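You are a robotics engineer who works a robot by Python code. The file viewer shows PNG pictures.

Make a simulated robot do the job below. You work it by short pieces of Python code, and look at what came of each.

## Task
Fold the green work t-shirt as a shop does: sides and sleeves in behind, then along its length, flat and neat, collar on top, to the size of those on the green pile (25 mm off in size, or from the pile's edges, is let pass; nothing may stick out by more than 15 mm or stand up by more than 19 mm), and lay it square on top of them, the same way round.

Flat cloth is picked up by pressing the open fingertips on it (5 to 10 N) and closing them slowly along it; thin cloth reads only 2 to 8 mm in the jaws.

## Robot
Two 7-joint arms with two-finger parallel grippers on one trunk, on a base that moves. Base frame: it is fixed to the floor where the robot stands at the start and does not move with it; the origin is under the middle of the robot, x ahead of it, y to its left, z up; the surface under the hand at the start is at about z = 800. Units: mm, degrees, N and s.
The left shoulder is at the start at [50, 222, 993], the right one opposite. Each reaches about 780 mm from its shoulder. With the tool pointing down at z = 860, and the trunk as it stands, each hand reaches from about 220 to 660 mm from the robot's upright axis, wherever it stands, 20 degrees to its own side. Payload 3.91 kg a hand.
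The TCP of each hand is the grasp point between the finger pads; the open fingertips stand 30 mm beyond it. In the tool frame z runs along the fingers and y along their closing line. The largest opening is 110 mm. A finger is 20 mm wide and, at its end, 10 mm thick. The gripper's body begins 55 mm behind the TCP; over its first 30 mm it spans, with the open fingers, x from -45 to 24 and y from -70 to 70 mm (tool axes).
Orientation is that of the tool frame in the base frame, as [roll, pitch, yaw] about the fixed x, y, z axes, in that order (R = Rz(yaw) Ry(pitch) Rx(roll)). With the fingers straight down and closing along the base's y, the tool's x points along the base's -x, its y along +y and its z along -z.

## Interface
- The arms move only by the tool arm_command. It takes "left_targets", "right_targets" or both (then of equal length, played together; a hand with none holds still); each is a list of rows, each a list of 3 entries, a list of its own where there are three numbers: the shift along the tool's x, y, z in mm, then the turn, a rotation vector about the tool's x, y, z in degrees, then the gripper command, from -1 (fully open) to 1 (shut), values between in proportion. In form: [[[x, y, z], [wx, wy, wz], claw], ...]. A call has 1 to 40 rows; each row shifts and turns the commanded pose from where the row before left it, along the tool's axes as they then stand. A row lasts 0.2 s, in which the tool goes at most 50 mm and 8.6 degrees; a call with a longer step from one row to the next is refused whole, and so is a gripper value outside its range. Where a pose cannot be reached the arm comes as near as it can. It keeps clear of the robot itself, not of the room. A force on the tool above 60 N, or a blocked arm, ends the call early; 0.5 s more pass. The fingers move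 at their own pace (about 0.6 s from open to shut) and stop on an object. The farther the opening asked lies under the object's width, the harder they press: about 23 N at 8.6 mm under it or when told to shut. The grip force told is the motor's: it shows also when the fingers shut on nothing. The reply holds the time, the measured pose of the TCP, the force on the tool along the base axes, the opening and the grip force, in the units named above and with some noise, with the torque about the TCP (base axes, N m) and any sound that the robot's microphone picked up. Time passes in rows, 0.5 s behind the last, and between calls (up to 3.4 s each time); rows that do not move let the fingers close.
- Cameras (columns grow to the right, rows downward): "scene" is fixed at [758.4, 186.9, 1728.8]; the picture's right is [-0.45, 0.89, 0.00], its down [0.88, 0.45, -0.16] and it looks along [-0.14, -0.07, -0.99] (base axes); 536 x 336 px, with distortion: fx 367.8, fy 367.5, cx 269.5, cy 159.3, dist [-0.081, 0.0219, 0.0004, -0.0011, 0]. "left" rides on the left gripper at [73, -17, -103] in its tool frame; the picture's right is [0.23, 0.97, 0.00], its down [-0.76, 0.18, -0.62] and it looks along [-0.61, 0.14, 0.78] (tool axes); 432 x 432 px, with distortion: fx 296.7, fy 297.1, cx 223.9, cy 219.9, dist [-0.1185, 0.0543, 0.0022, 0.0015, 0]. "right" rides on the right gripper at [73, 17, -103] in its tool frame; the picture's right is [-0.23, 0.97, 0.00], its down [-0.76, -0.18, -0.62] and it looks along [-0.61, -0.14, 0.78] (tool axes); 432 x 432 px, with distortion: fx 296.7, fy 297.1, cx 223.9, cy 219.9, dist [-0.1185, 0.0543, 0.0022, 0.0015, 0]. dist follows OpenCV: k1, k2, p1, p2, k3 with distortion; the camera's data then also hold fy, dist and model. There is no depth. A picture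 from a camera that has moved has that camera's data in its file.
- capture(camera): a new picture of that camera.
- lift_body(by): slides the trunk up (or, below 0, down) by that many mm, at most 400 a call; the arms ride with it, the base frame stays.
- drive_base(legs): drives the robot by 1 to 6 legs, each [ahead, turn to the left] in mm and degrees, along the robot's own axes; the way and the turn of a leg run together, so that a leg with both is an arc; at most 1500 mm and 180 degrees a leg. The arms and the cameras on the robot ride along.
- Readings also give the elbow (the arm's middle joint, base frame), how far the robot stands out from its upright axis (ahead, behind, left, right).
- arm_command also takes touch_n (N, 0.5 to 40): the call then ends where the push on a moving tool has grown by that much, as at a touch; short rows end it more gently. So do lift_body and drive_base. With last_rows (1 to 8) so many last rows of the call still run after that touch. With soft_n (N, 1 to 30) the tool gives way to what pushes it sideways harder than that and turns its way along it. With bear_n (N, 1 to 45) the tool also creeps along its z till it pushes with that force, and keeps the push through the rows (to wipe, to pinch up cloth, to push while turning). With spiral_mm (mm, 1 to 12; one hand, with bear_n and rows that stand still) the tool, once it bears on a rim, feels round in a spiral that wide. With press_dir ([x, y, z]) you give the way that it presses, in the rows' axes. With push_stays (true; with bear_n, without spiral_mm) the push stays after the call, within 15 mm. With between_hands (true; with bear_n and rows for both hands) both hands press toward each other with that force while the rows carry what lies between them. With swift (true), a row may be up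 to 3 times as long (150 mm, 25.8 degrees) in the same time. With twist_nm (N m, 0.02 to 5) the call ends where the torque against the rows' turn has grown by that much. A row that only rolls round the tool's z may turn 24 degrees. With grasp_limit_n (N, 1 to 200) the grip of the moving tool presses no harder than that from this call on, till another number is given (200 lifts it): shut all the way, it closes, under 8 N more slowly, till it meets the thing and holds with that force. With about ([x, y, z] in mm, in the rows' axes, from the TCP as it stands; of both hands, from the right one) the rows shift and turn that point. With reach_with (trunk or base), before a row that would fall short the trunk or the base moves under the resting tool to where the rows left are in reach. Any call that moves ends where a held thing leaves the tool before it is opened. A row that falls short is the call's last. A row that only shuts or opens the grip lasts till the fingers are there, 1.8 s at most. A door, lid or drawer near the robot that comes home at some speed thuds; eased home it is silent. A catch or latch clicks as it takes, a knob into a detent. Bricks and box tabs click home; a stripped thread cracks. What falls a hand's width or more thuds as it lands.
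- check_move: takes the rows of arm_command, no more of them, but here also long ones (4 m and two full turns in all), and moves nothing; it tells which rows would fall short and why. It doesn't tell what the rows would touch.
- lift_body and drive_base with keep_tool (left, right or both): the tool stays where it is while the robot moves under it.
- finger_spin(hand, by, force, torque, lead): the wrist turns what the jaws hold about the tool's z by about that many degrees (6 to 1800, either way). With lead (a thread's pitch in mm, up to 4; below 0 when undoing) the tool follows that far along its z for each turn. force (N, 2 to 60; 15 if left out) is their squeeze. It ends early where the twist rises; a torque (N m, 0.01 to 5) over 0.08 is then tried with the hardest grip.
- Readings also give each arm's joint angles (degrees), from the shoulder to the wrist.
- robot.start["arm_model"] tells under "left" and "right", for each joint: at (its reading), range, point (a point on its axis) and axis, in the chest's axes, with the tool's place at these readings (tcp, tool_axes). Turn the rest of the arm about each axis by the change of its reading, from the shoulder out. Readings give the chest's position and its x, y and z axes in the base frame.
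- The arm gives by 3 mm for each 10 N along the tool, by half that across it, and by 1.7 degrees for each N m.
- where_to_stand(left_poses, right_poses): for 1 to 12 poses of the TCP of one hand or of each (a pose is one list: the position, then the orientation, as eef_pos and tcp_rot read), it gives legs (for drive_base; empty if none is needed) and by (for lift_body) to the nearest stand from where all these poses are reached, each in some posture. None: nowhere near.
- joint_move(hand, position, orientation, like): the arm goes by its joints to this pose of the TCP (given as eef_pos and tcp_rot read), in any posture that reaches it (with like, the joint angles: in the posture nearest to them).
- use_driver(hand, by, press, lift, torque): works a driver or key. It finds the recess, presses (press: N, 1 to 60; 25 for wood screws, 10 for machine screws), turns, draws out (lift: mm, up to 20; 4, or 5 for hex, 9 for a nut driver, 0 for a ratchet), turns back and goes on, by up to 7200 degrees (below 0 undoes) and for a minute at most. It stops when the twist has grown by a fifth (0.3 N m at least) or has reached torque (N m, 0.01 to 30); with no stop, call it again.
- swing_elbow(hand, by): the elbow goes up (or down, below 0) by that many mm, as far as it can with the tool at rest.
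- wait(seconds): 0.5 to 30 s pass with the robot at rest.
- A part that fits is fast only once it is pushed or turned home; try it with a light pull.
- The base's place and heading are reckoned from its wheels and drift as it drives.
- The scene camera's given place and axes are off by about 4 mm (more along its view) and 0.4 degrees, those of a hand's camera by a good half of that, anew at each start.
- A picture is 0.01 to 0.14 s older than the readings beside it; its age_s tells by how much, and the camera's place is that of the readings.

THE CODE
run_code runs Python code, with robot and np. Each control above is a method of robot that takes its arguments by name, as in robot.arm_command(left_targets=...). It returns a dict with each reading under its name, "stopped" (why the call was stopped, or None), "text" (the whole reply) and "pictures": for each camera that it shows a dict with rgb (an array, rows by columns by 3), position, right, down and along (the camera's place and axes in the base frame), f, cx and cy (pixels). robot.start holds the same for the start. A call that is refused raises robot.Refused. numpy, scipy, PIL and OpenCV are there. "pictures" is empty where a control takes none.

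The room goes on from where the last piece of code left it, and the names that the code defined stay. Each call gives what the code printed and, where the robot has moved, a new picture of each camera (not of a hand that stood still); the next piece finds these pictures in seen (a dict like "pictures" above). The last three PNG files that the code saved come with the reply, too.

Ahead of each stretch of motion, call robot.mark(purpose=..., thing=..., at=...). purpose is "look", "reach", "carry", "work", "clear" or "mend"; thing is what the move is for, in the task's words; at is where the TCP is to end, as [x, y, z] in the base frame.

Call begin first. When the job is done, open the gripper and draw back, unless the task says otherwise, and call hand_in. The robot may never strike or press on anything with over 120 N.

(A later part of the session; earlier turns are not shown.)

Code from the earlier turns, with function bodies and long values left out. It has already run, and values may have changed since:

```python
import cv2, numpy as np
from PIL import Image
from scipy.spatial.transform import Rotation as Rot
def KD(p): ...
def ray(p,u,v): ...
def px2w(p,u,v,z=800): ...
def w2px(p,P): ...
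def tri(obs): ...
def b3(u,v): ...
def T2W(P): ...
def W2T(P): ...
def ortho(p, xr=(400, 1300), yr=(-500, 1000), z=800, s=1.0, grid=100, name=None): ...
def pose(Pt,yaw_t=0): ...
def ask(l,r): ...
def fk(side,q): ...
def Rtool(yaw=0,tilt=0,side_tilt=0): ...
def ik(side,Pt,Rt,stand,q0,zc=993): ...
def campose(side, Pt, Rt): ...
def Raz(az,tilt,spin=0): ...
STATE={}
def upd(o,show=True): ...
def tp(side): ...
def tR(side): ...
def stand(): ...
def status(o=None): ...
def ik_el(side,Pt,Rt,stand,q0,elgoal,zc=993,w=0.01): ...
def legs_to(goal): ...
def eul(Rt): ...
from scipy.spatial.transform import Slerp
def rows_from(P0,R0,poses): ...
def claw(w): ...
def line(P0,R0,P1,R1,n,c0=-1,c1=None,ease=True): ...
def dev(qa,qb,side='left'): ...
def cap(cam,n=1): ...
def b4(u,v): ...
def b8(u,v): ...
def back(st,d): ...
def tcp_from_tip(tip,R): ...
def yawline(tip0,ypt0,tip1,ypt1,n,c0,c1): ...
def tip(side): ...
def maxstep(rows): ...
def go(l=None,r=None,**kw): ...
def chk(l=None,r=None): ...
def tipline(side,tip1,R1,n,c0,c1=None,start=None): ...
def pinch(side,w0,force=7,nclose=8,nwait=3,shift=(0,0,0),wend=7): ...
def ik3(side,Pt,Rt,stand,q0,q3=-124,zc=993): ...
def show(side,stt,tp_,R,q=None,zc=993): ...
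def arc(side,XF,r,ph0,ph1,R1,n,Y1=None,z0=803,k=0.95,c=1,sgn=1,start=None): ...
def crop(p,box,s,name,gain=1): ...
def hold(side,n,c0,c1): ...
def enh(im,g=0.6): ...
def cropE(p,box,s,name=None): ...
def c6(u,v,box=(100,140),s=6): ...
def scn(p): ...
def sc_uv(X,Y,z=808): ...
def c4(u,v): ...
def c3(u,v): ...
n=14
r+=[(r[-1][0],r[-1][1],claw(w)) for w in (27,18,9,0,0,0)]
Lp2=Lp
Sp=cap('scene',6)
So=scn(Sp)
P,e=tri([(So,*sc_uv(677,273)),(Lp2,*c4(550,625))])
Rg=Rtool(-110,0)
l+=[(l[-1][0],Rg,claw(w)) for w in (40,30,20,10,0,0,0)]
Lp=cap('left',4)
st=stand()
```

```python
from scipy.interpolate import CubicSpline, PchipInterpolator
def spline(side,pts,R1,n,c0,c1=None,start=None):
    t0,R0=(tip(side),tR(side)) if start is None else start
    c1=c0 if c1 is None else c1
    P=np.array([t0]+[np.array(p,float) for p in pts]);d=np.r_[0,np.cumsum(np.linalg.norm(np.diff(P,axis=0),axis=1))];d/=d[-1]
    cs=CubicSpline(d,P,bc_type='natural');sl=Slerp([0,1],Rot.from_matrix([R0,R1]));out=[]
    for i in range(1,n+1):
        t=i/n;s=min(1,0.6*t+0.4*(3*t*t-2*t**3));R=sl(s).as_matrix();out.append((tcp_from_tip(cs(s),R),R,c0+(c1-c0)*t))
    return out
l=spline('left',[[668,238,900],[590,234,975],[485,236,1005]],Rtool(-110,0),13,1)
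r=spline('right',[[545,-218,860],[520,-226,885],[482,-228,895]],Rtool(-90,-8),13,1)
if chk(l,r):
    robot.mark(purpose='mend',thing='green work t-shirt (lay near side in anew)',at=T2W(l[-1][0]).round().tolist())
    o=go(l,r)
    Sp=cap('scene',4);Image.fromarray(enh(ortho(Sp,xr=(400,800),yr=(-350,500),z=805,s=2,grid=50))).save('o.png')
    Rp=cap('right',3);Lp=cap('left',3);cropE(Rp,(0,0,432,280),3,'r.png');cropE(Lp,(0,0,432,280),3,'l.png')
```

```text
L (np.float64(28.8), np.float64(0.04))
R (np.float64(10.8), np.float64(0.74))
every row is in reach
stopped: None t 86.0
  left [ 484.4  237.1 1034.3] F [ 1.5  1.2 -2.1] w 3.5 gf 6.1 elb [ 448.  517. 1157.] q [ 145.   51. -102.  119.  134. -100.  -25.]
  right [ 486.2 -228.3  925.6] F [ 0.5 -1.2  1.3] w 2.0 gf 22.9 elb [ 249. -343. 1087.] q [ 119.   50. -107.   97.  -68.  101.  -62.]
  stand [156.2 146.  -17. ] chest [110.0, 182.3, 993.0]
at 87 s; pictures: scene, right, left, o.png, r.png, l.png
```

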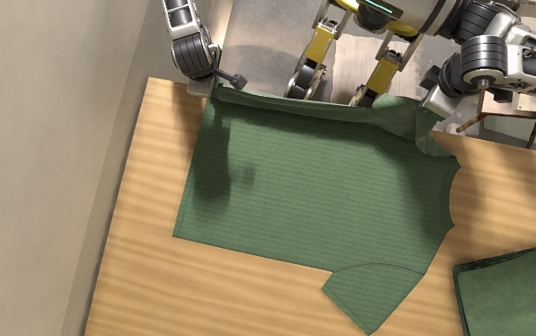

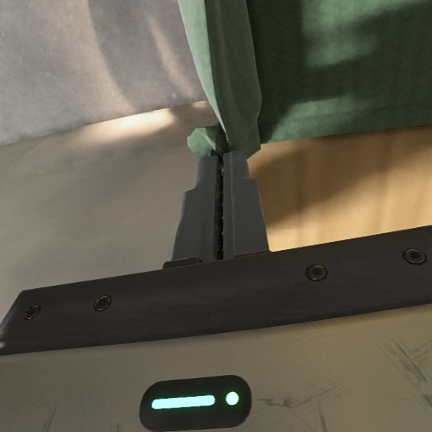

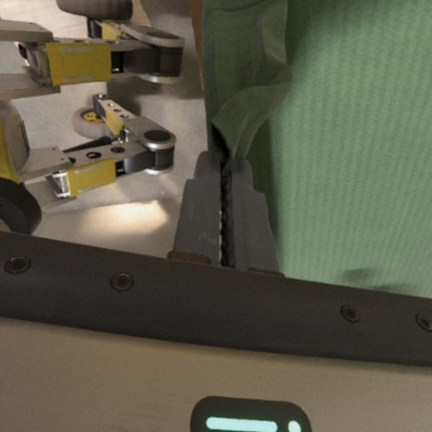

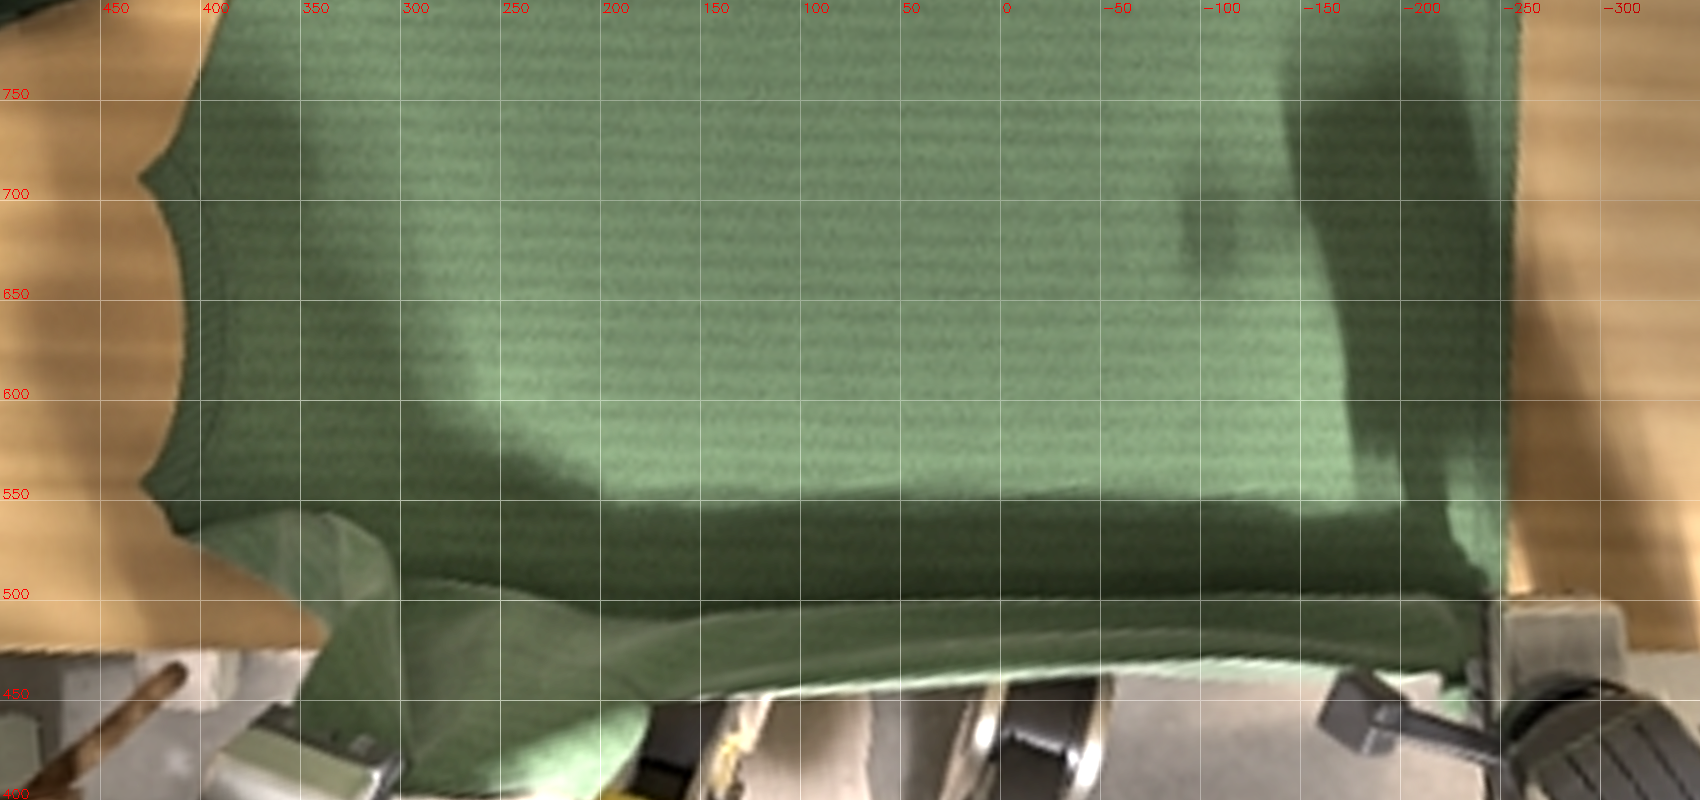

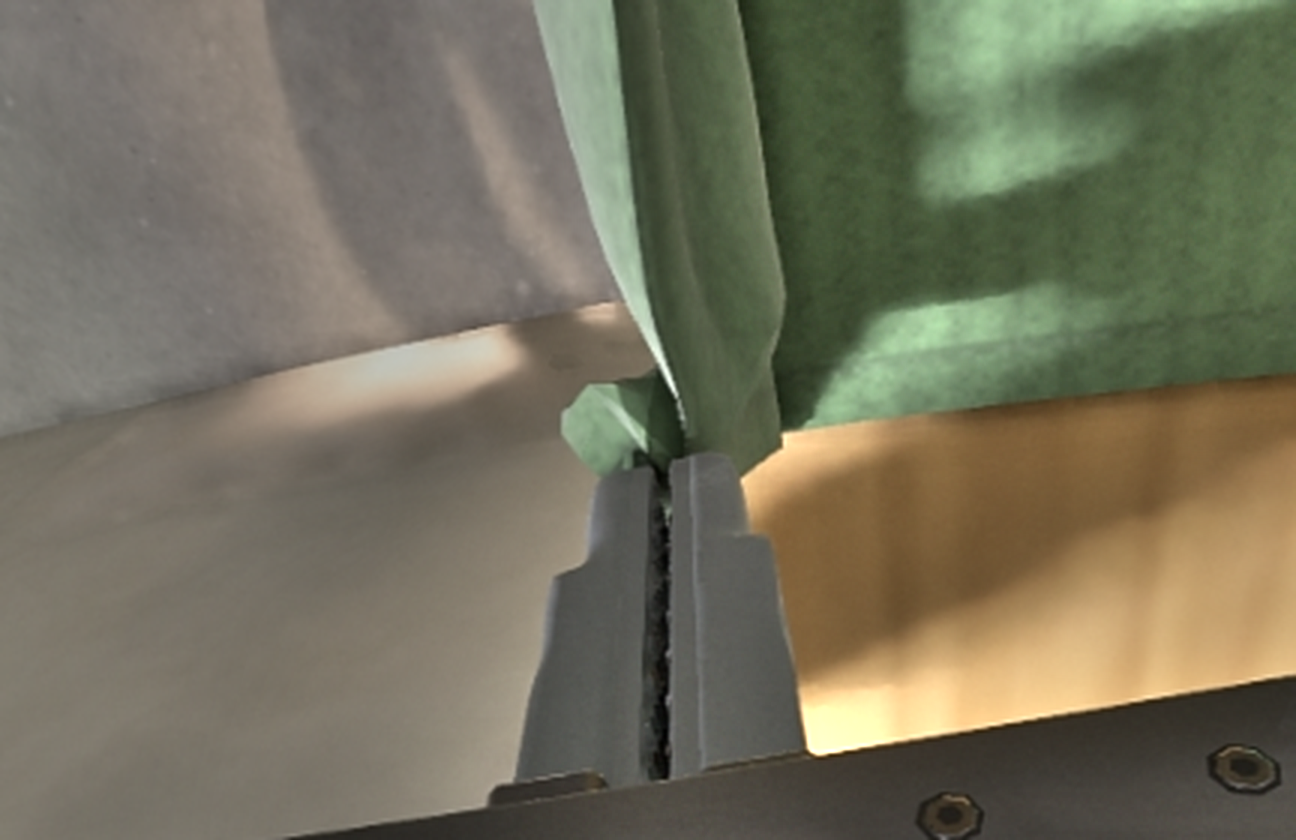

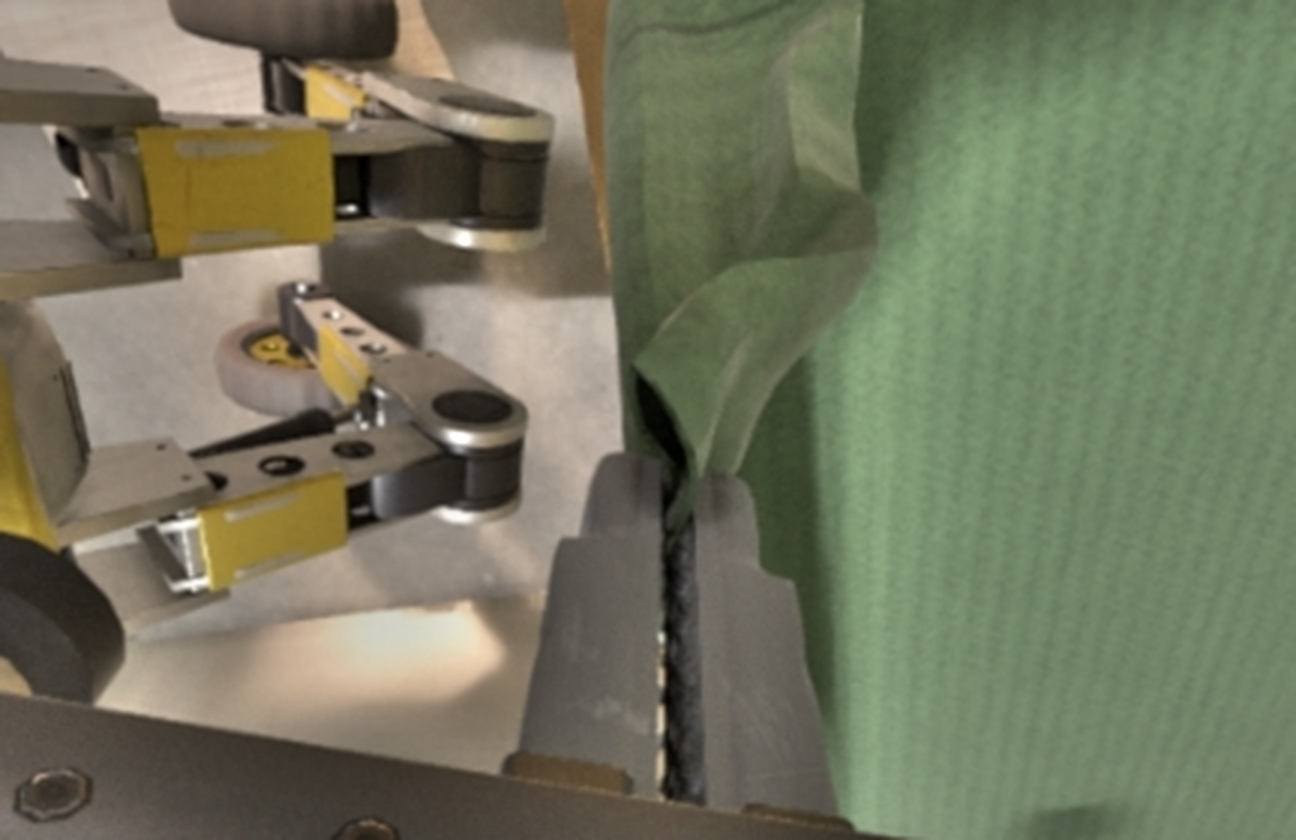

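```python
robot.mark(purpose='mend',thing='green work t-shirt (lay near side in anew)',at=T2W([340,236,960]).round().tolist())
o=upd(robot.drive_base(legs=[[-80,0]],keep_tool='both'))
l=spline('left',[[410,236,988],[335,236,935]],Rtool(-110,0),8,1)
r=spline('right',[[452,-228,888],[422,-228,868]],Rtool(-90,0),8,1)
if chk(l,r):
    o=go(l,r)
    Sp=cap('scene',4);Image.fromarray(enh(ortho(Sp,xr=(300,800),yr=(-350,500),z=805,s=2,grid=50))).save('o.png')
    Lp=cap('left',3);cropE(Lp,(0,0,432,280),3,'l.png')
```

```text
stopped: None t 89.0
  left [ 485.2  236.6 1034.1] F [ 1.2  1.3 -0.6] w 3.5 gf 5.8 elb [ 400.  506. 1158.] q [ 138.   44. -105.  104.  127. -101.  -35.]
  right [ 487.3 -228.6  924.9] F [ 0.7  0.7 -0.4] w 2.0 gf 23.0 elb [ 232. -286. 1089.] q [ 114.   38. -108.   72.  -69.  102.  -74.]
  stand [ 82.7 164.8 -17. ] chest [30.7, 183.6, 993.3]
L (np.float64(24.7), np.float64(0.08))
R (np.float64(10.5), np.float64(1.22))
every row is in reach
stopped: None t 91.3
  left [335.1 236.3 964.9] F [ 3.2 -0.1 -0.5] w 3.5 gf 5.9 elb [ 380.  522. 1166.] q [ 144.   47. -101.  137.  136.  -85.   -8.]
  right [ 421.5 -227.3  897.4] F [ 0.3 -0.4 -0.9] w 2.0 gf 23.2 elb [ 153. -333. 1069.] q [ 116.   56. -107.  100.  -75.   92.  -65.]
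  stand [ 82.6 164.8 -17. ] chest [30.5, 183.5, 993.5]
at 92 s; pictures: scene, right, left, o.png, l.png
```

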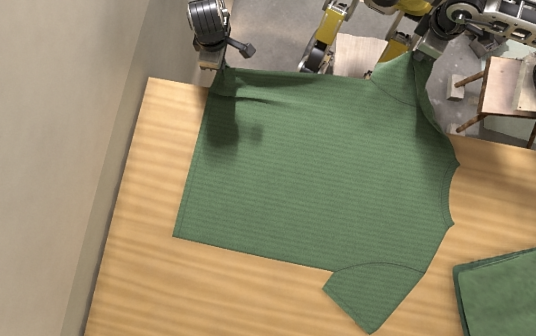

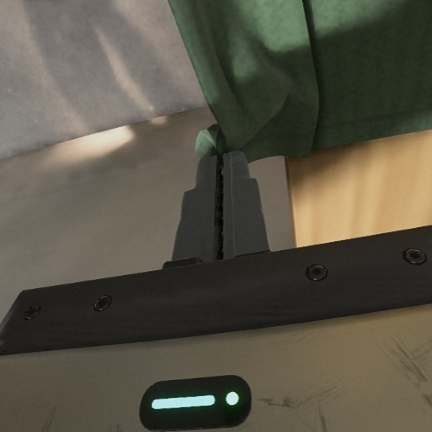

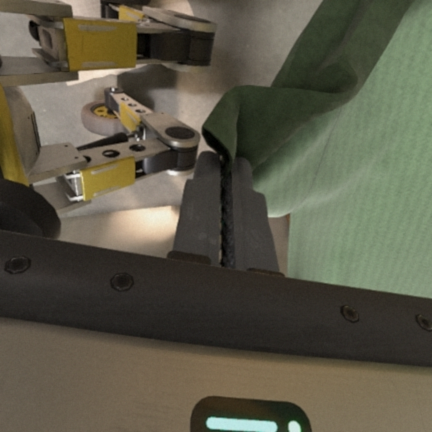

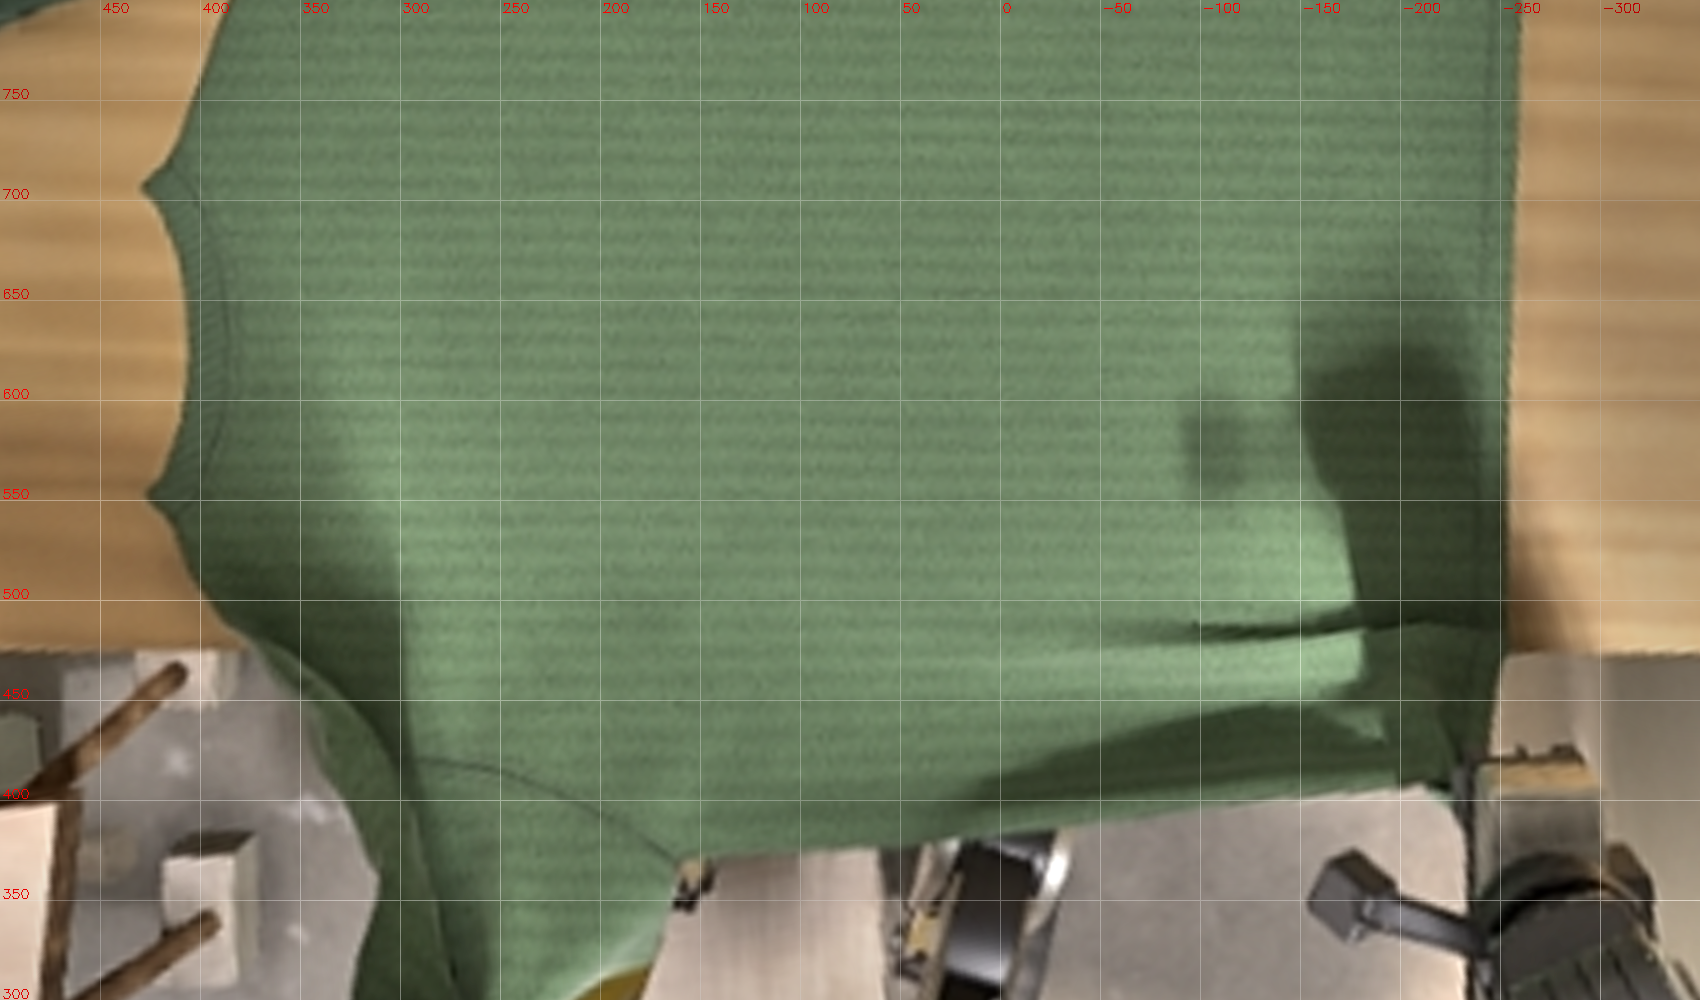

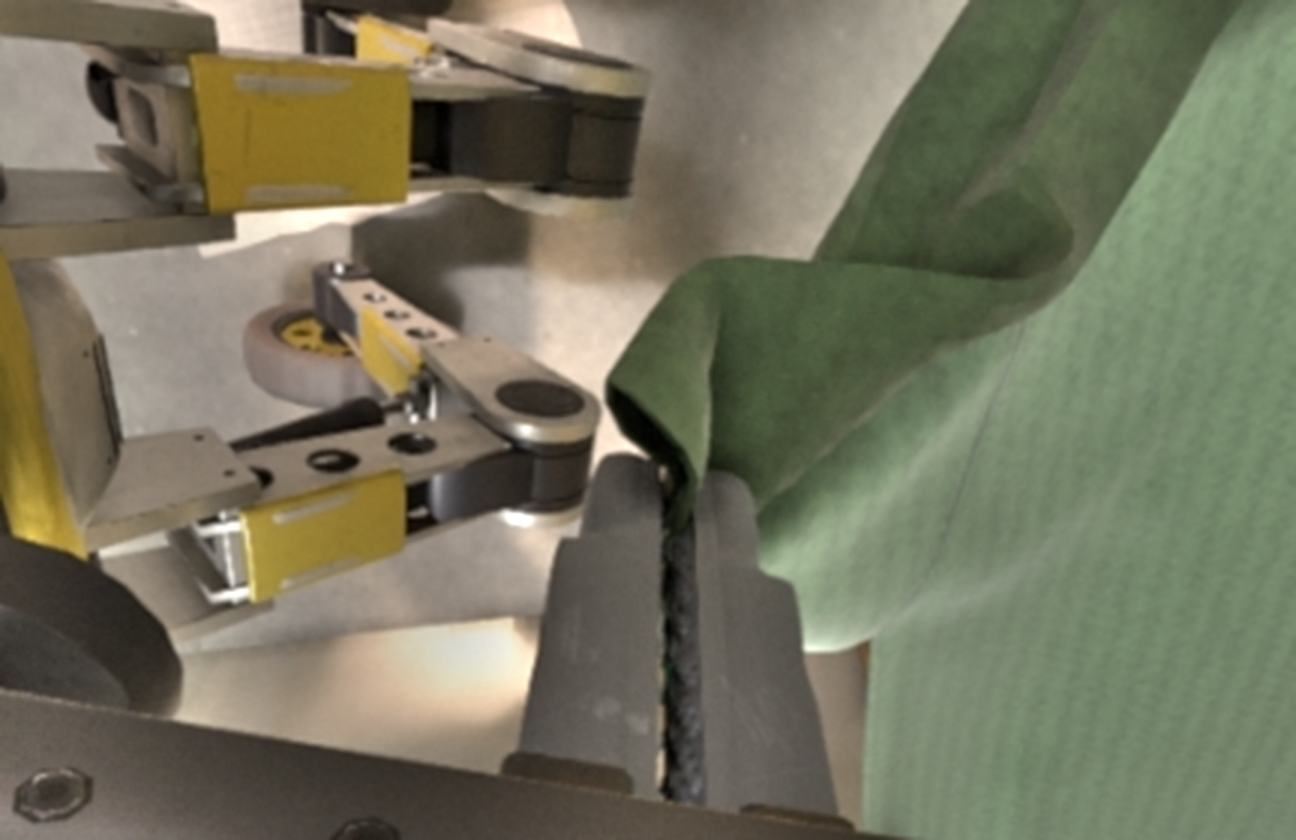

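```python
l=spline('left',[[405,236,968],[482,236,978],[565,235,945],[635,233,875]],Rtool(-108,-10),16,1)
r=spline('right',[[448,-229,888],[480,-230,895],[522,-232,880],[556,-234,848]],Rtool(-90,-6),16,1)
if chk(l,r):
    robot.mark(purpose='mend',thing='green work t-shirt (lay near side in anew)',at=T2W(l[-1][0]).round().tolist())
    o=go(l,r)
    Sp=cap('scene',4);Image.fromarray(enh(ortho(Sp,xr=(400,800),yr=(-350,500),z=805,s=2,grid=50))).save('o.png')
    Rp=cap('right',3);Lp=cap('left',3);cropE(Rp,(0,0,432,280),3,'r.png');cropE(Lp,(0,0,432,280),3,'l.png')
```

```text
L (np.float64(26.3), np.float64(0.77))
R (np.float64(12.2), np.float64(0.46))
every row is in reach
stopped: None t 95.5
  left [639.  232.7 904.1] F [ 1.4 -1.4 -0.5] w 3.5 gf 6.5 elb [ 467.  436. 1088.] q [ 113.   33. -112.   69.  118.  -96.  -59.]
  right [ 559.2 -235.5  878.7] F [ 0.   0.7 -0.5] w 2.0 gf 23.0 elb [ 290. -242. 1056.] q [ 104.   25. -106.   49.  -73.   97.  -85.]
  stand [ 82.6 164.8 -17. ] chest [30.4, 183.6, 993.0]
at 96 s; pictures: scene, right, left, o.png, r.png, l.png
```

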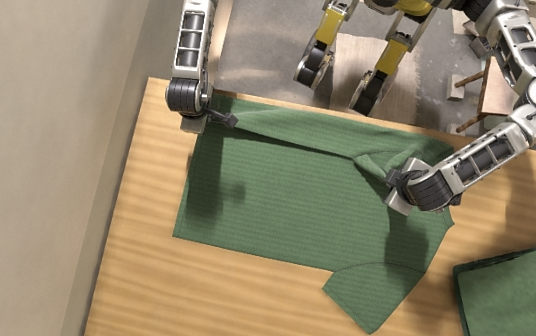

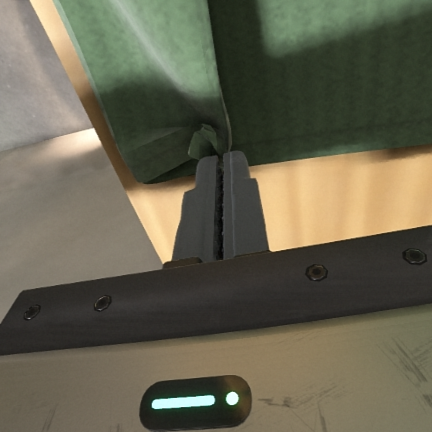

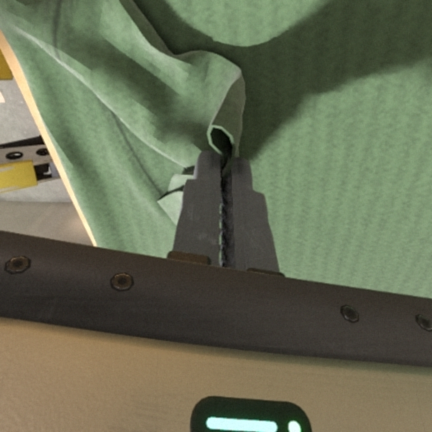

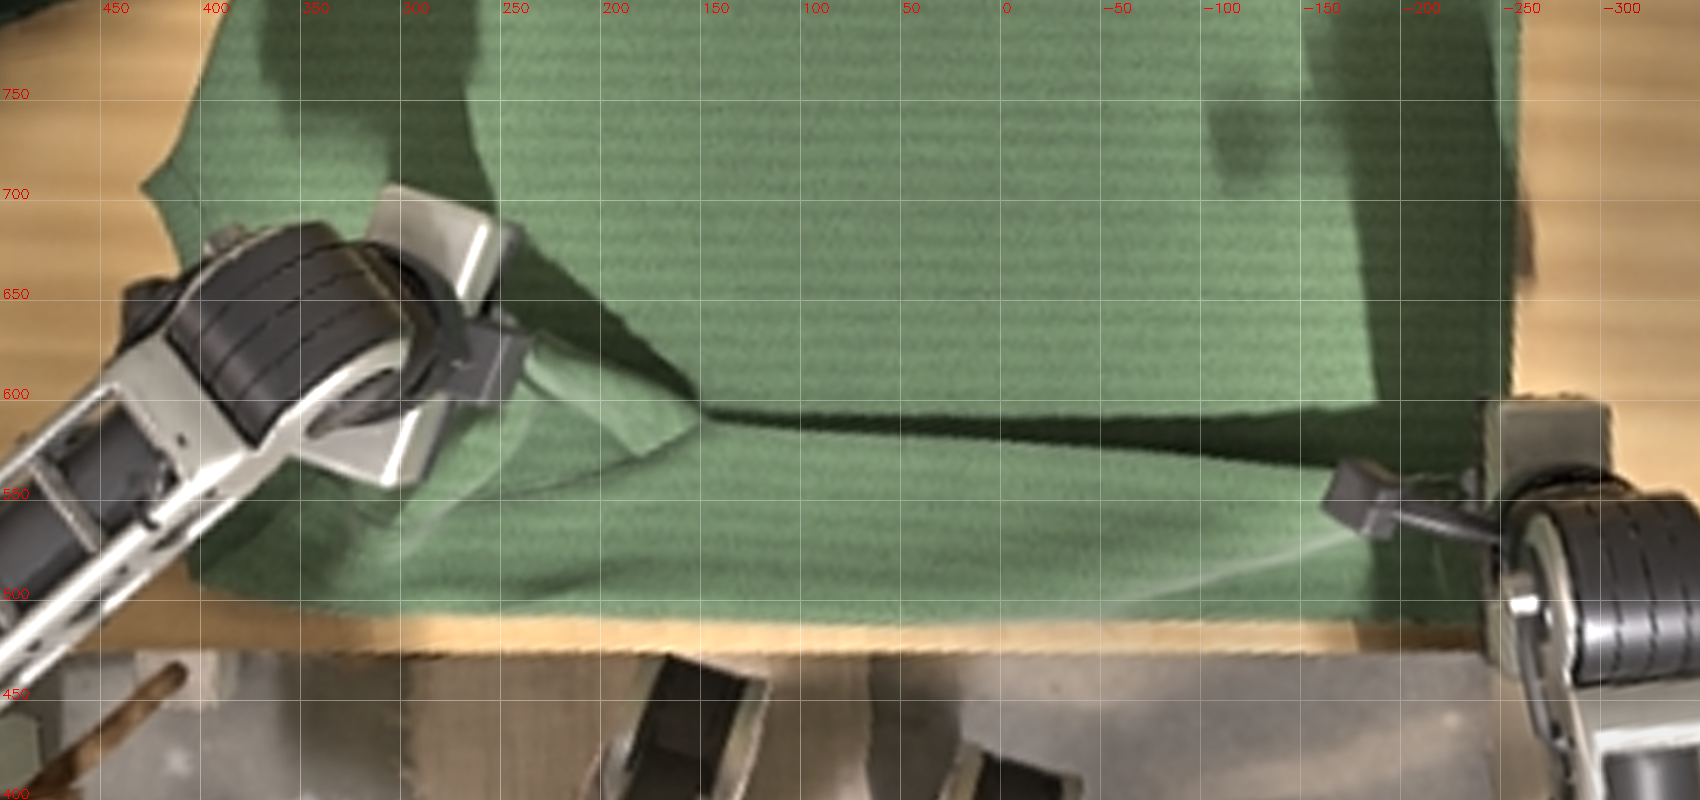

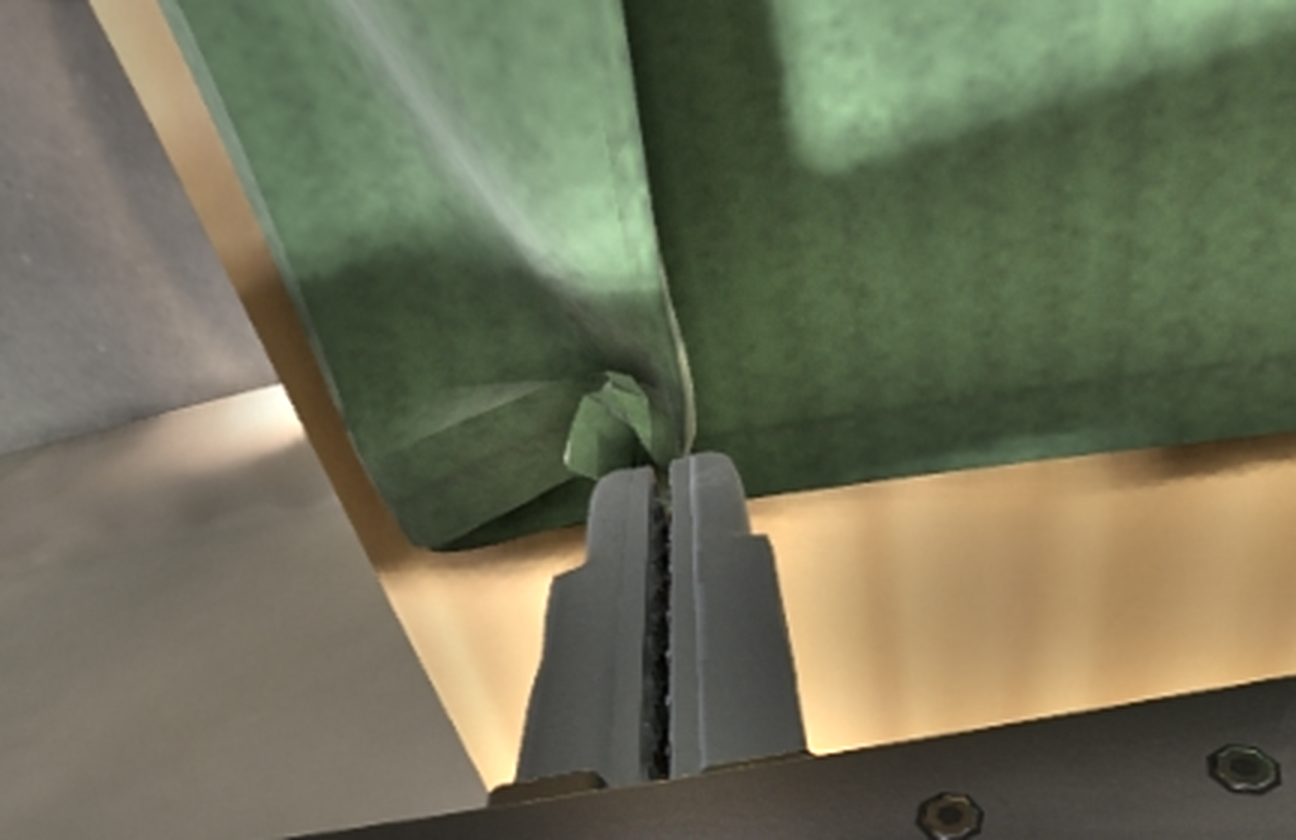

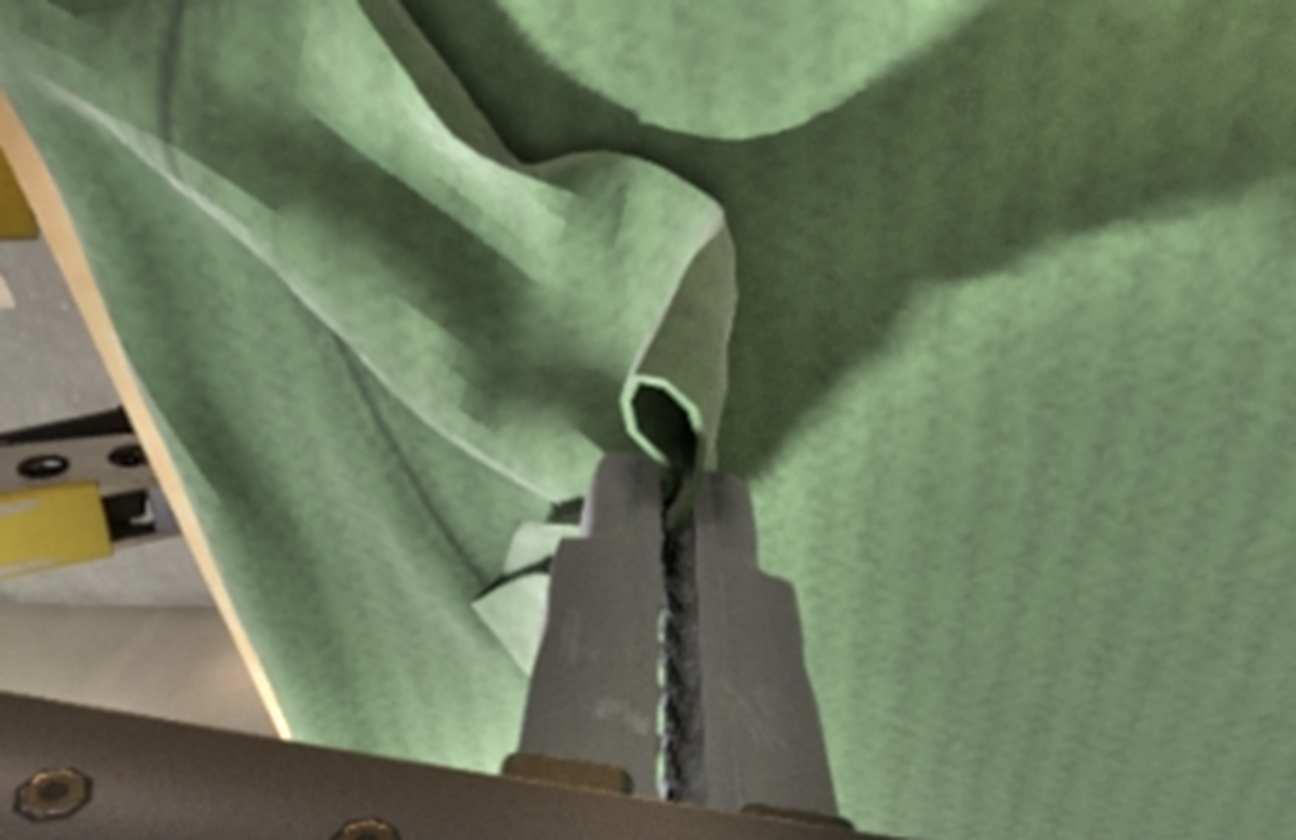

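```python
l=spline('left',[[672,231,845],[696,229,818]],Rtool(-112,-14),6,1)
r=spline('right',[[572,-236,832],[584,-238,814]],Rtool(-90,-6),6,1)
if chk(l,r):
    o=go(l,r)
    Sp=cap('scene',4);Image.fromarray(enh(ortho(Sp,xr=(400,800),yr=(-350,500),z=805,s=2,grid=50))).save('o.png')
    Rp=cap('right',3);Lp=cap('left',3);cropE(Rp,(0,0,432,280),3,'r.png');cropE(Lp,(0,0,432,280),3,'l.png')
```

```text
L (np.float64(16.9), np.float64(1.1))
R (np.float64(8.8), np.float64(0.06))
every row is in reach
stopped: None t 97.4
  left [703.9 228.8 846.8] F [0.1 0.5 0.5] w 3.5 gf 5.5 elb [ 488.  351. 1032.] q [  99.   18. -110.   31.  116. -101.  -83.]
  right [ 586.8 -237.6  843.7] F [ 0.1  0.4 -0.5] w 2.0 gf 22.2 elb [ 321. -205. 1029.] q [  98.   16. -106.   32.  -74.   96.  -92.]
  stand [ 82.6 164.8 -17. ] chest [30.4, 183.5, 993.0]
at 98 s; pictures: scene, right, left, o.png, r.png, l.png
```

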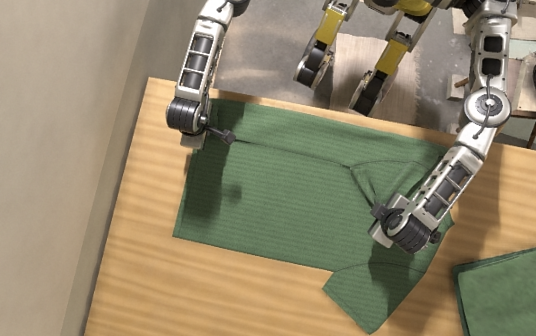

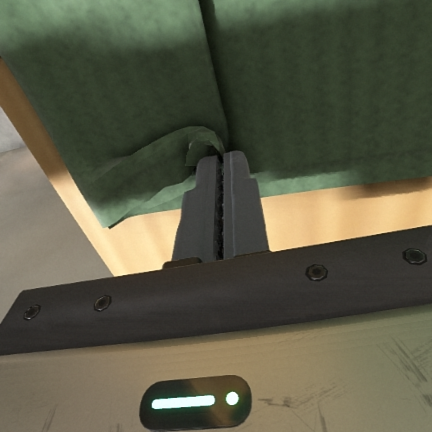

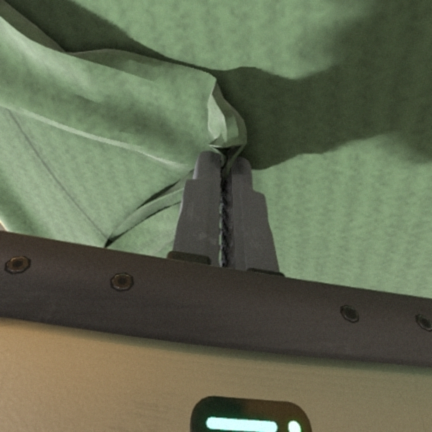

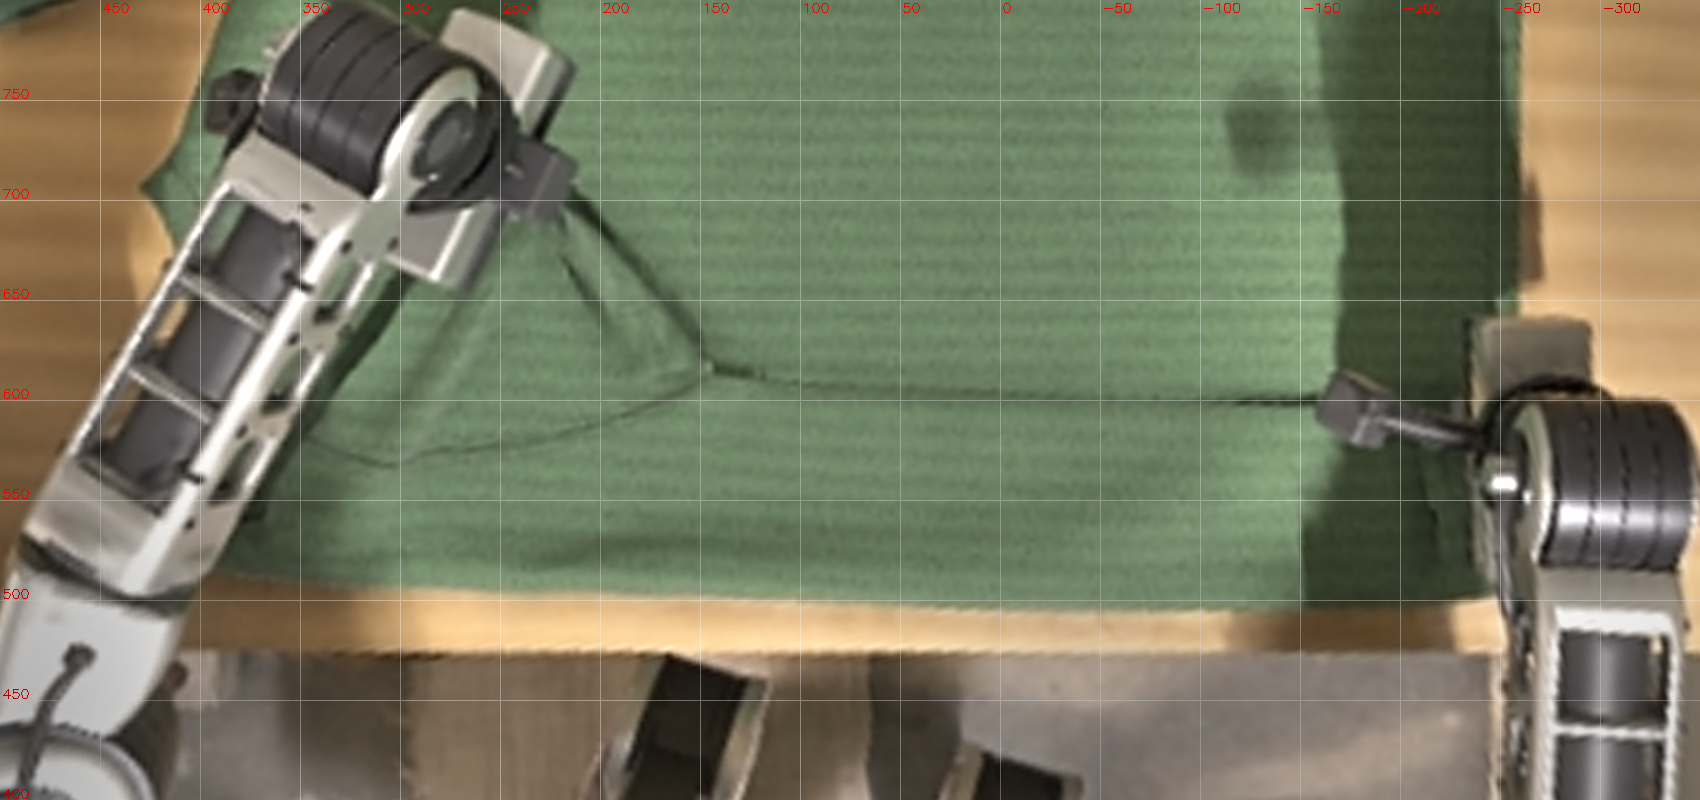

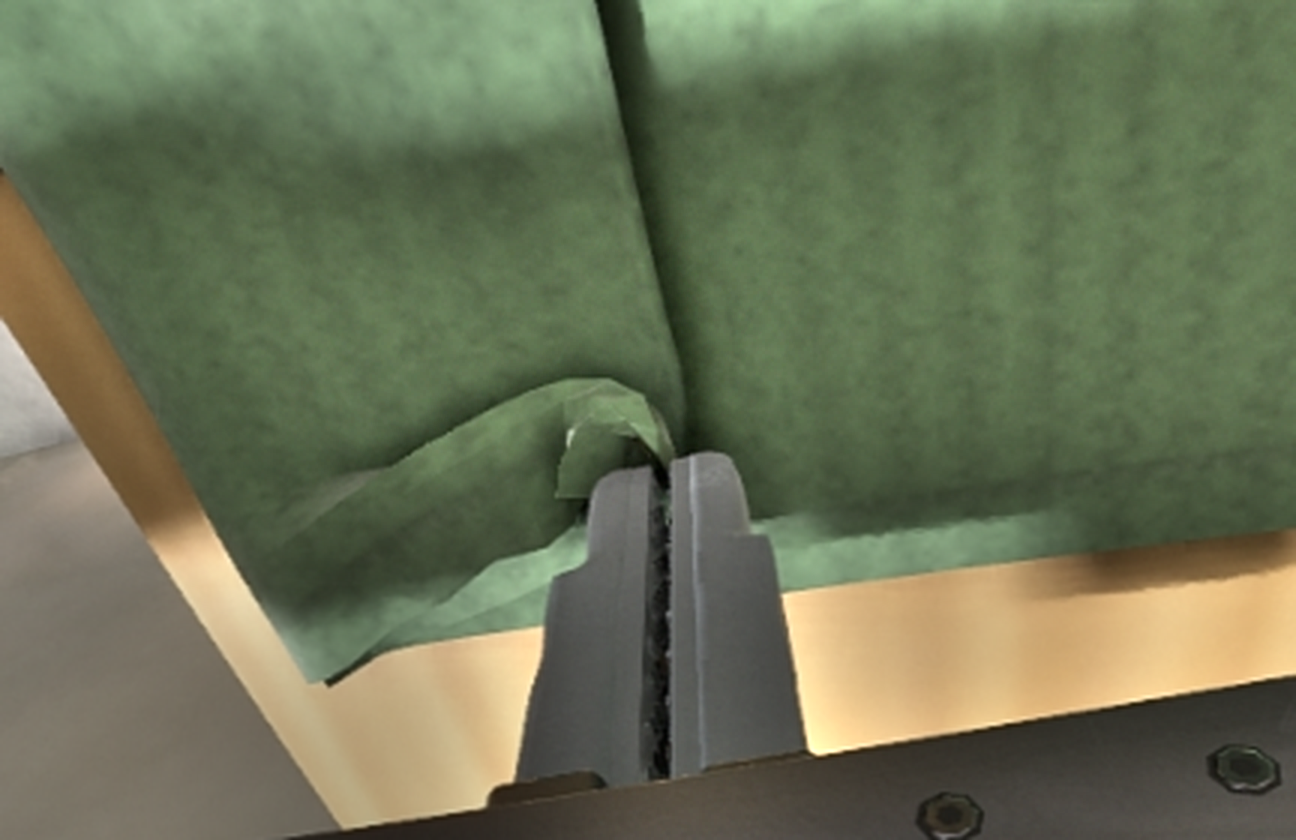

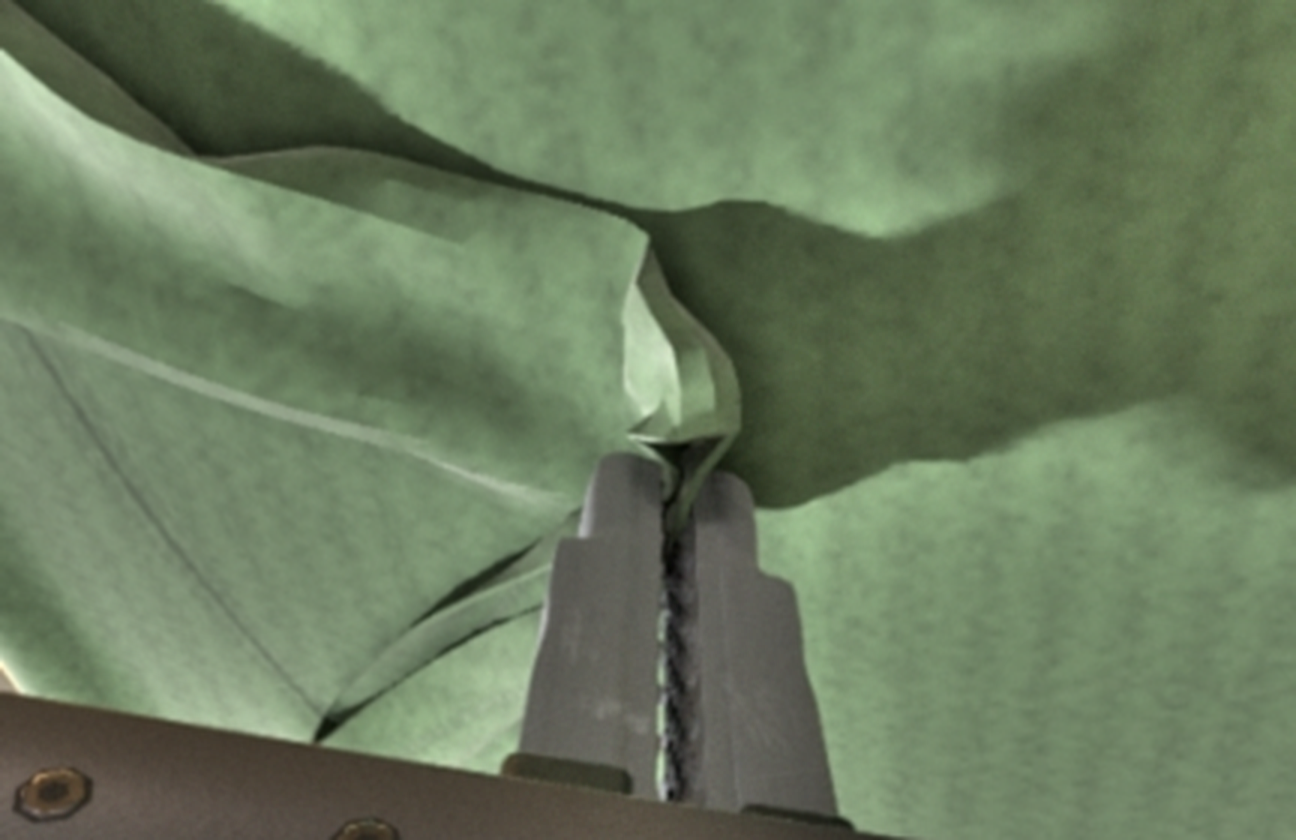

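```python
def seq(side,steps):
    """steps: (tip,R,n,w_end) chained straight pieces"""
    t0,R0=tip(side),tR(side);w0=STATE[side+'_width'];out=[]
    for t1,R1,n,w1 in steps:
        c0=claw(w0) if w0>0 else 1;c1=claw(w1) if w1>0 else 1
        if w1==0 and w0<12: c0=1
        out+=[(tcp_from_tip(p,R),R,c) for p,R,c in line(t0,R0,t1,R1,n,c0,c1,ease=False)]
        t0,R0,w0=np.array(t1,float),R1,w1
    return out
l=seq('left',[([699,229,816],Rtool(-112,-8),2,24),([712,231,811],Rtool(-112,0),2,24),([757,240,810],Rtool(-112,6),4,24),([735,235,880],Rtool(-112,6),4,24)])
r=seq('right',[([586,-238,812],Rtool(-90,-2),2,24),([594,-240,810],Rtool(-90,2),2,24),([625,-256,809],Rtool(-90,10),4,24),([600,-235,875],Rtool(-90,8),4,24)])
if chk(l,r):
    robot.mark(purpose='clear',thing='green work t-shirt (near side)',at=T2W(l[-1][0]).round().tolist())
    o=go(l,r)
    Sp=cap('scene',4);Image.fromarray(enh(ortho(Sp,xr=(400,800),yr=(-350,500),z=805,s=2,grid=50))).save('o.png')
    Rp=cap('right',3);Lp=cap('left',3);cropE(Rp,(0,0,432,280),3,'r.png');cropE(Lp,(0,0,432,280),3,'l.png')
```

```text
L (np.float64(18.4), np.float64(4.0))
R (np.float64(18.4), np.float64(2.15))
every row is in reach
stopped: None t 101.0
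  left [732.  235.4 909.8] F [ 2.7  0.  -1.7] w 24.6 gf 0.1 elb [ 476.  397. 1084.] q [ 111.   26. -114.   51.  110.  -87.  -74.]
  right [ 596.4 -235.5  904.4] F [-0.8 -0.8  0. ] w 23.8 gf 0.1 elb [ 282. -248. 1069.] q [ 107.   26. -106.   51.  -74.   85.  -84.]
  stand [ 82.6 164.8 -17. ] chest [30.5, 183.5, 992.3]
at 101 s; pictures: scene, right, left, o.png, r.png, l.png
```

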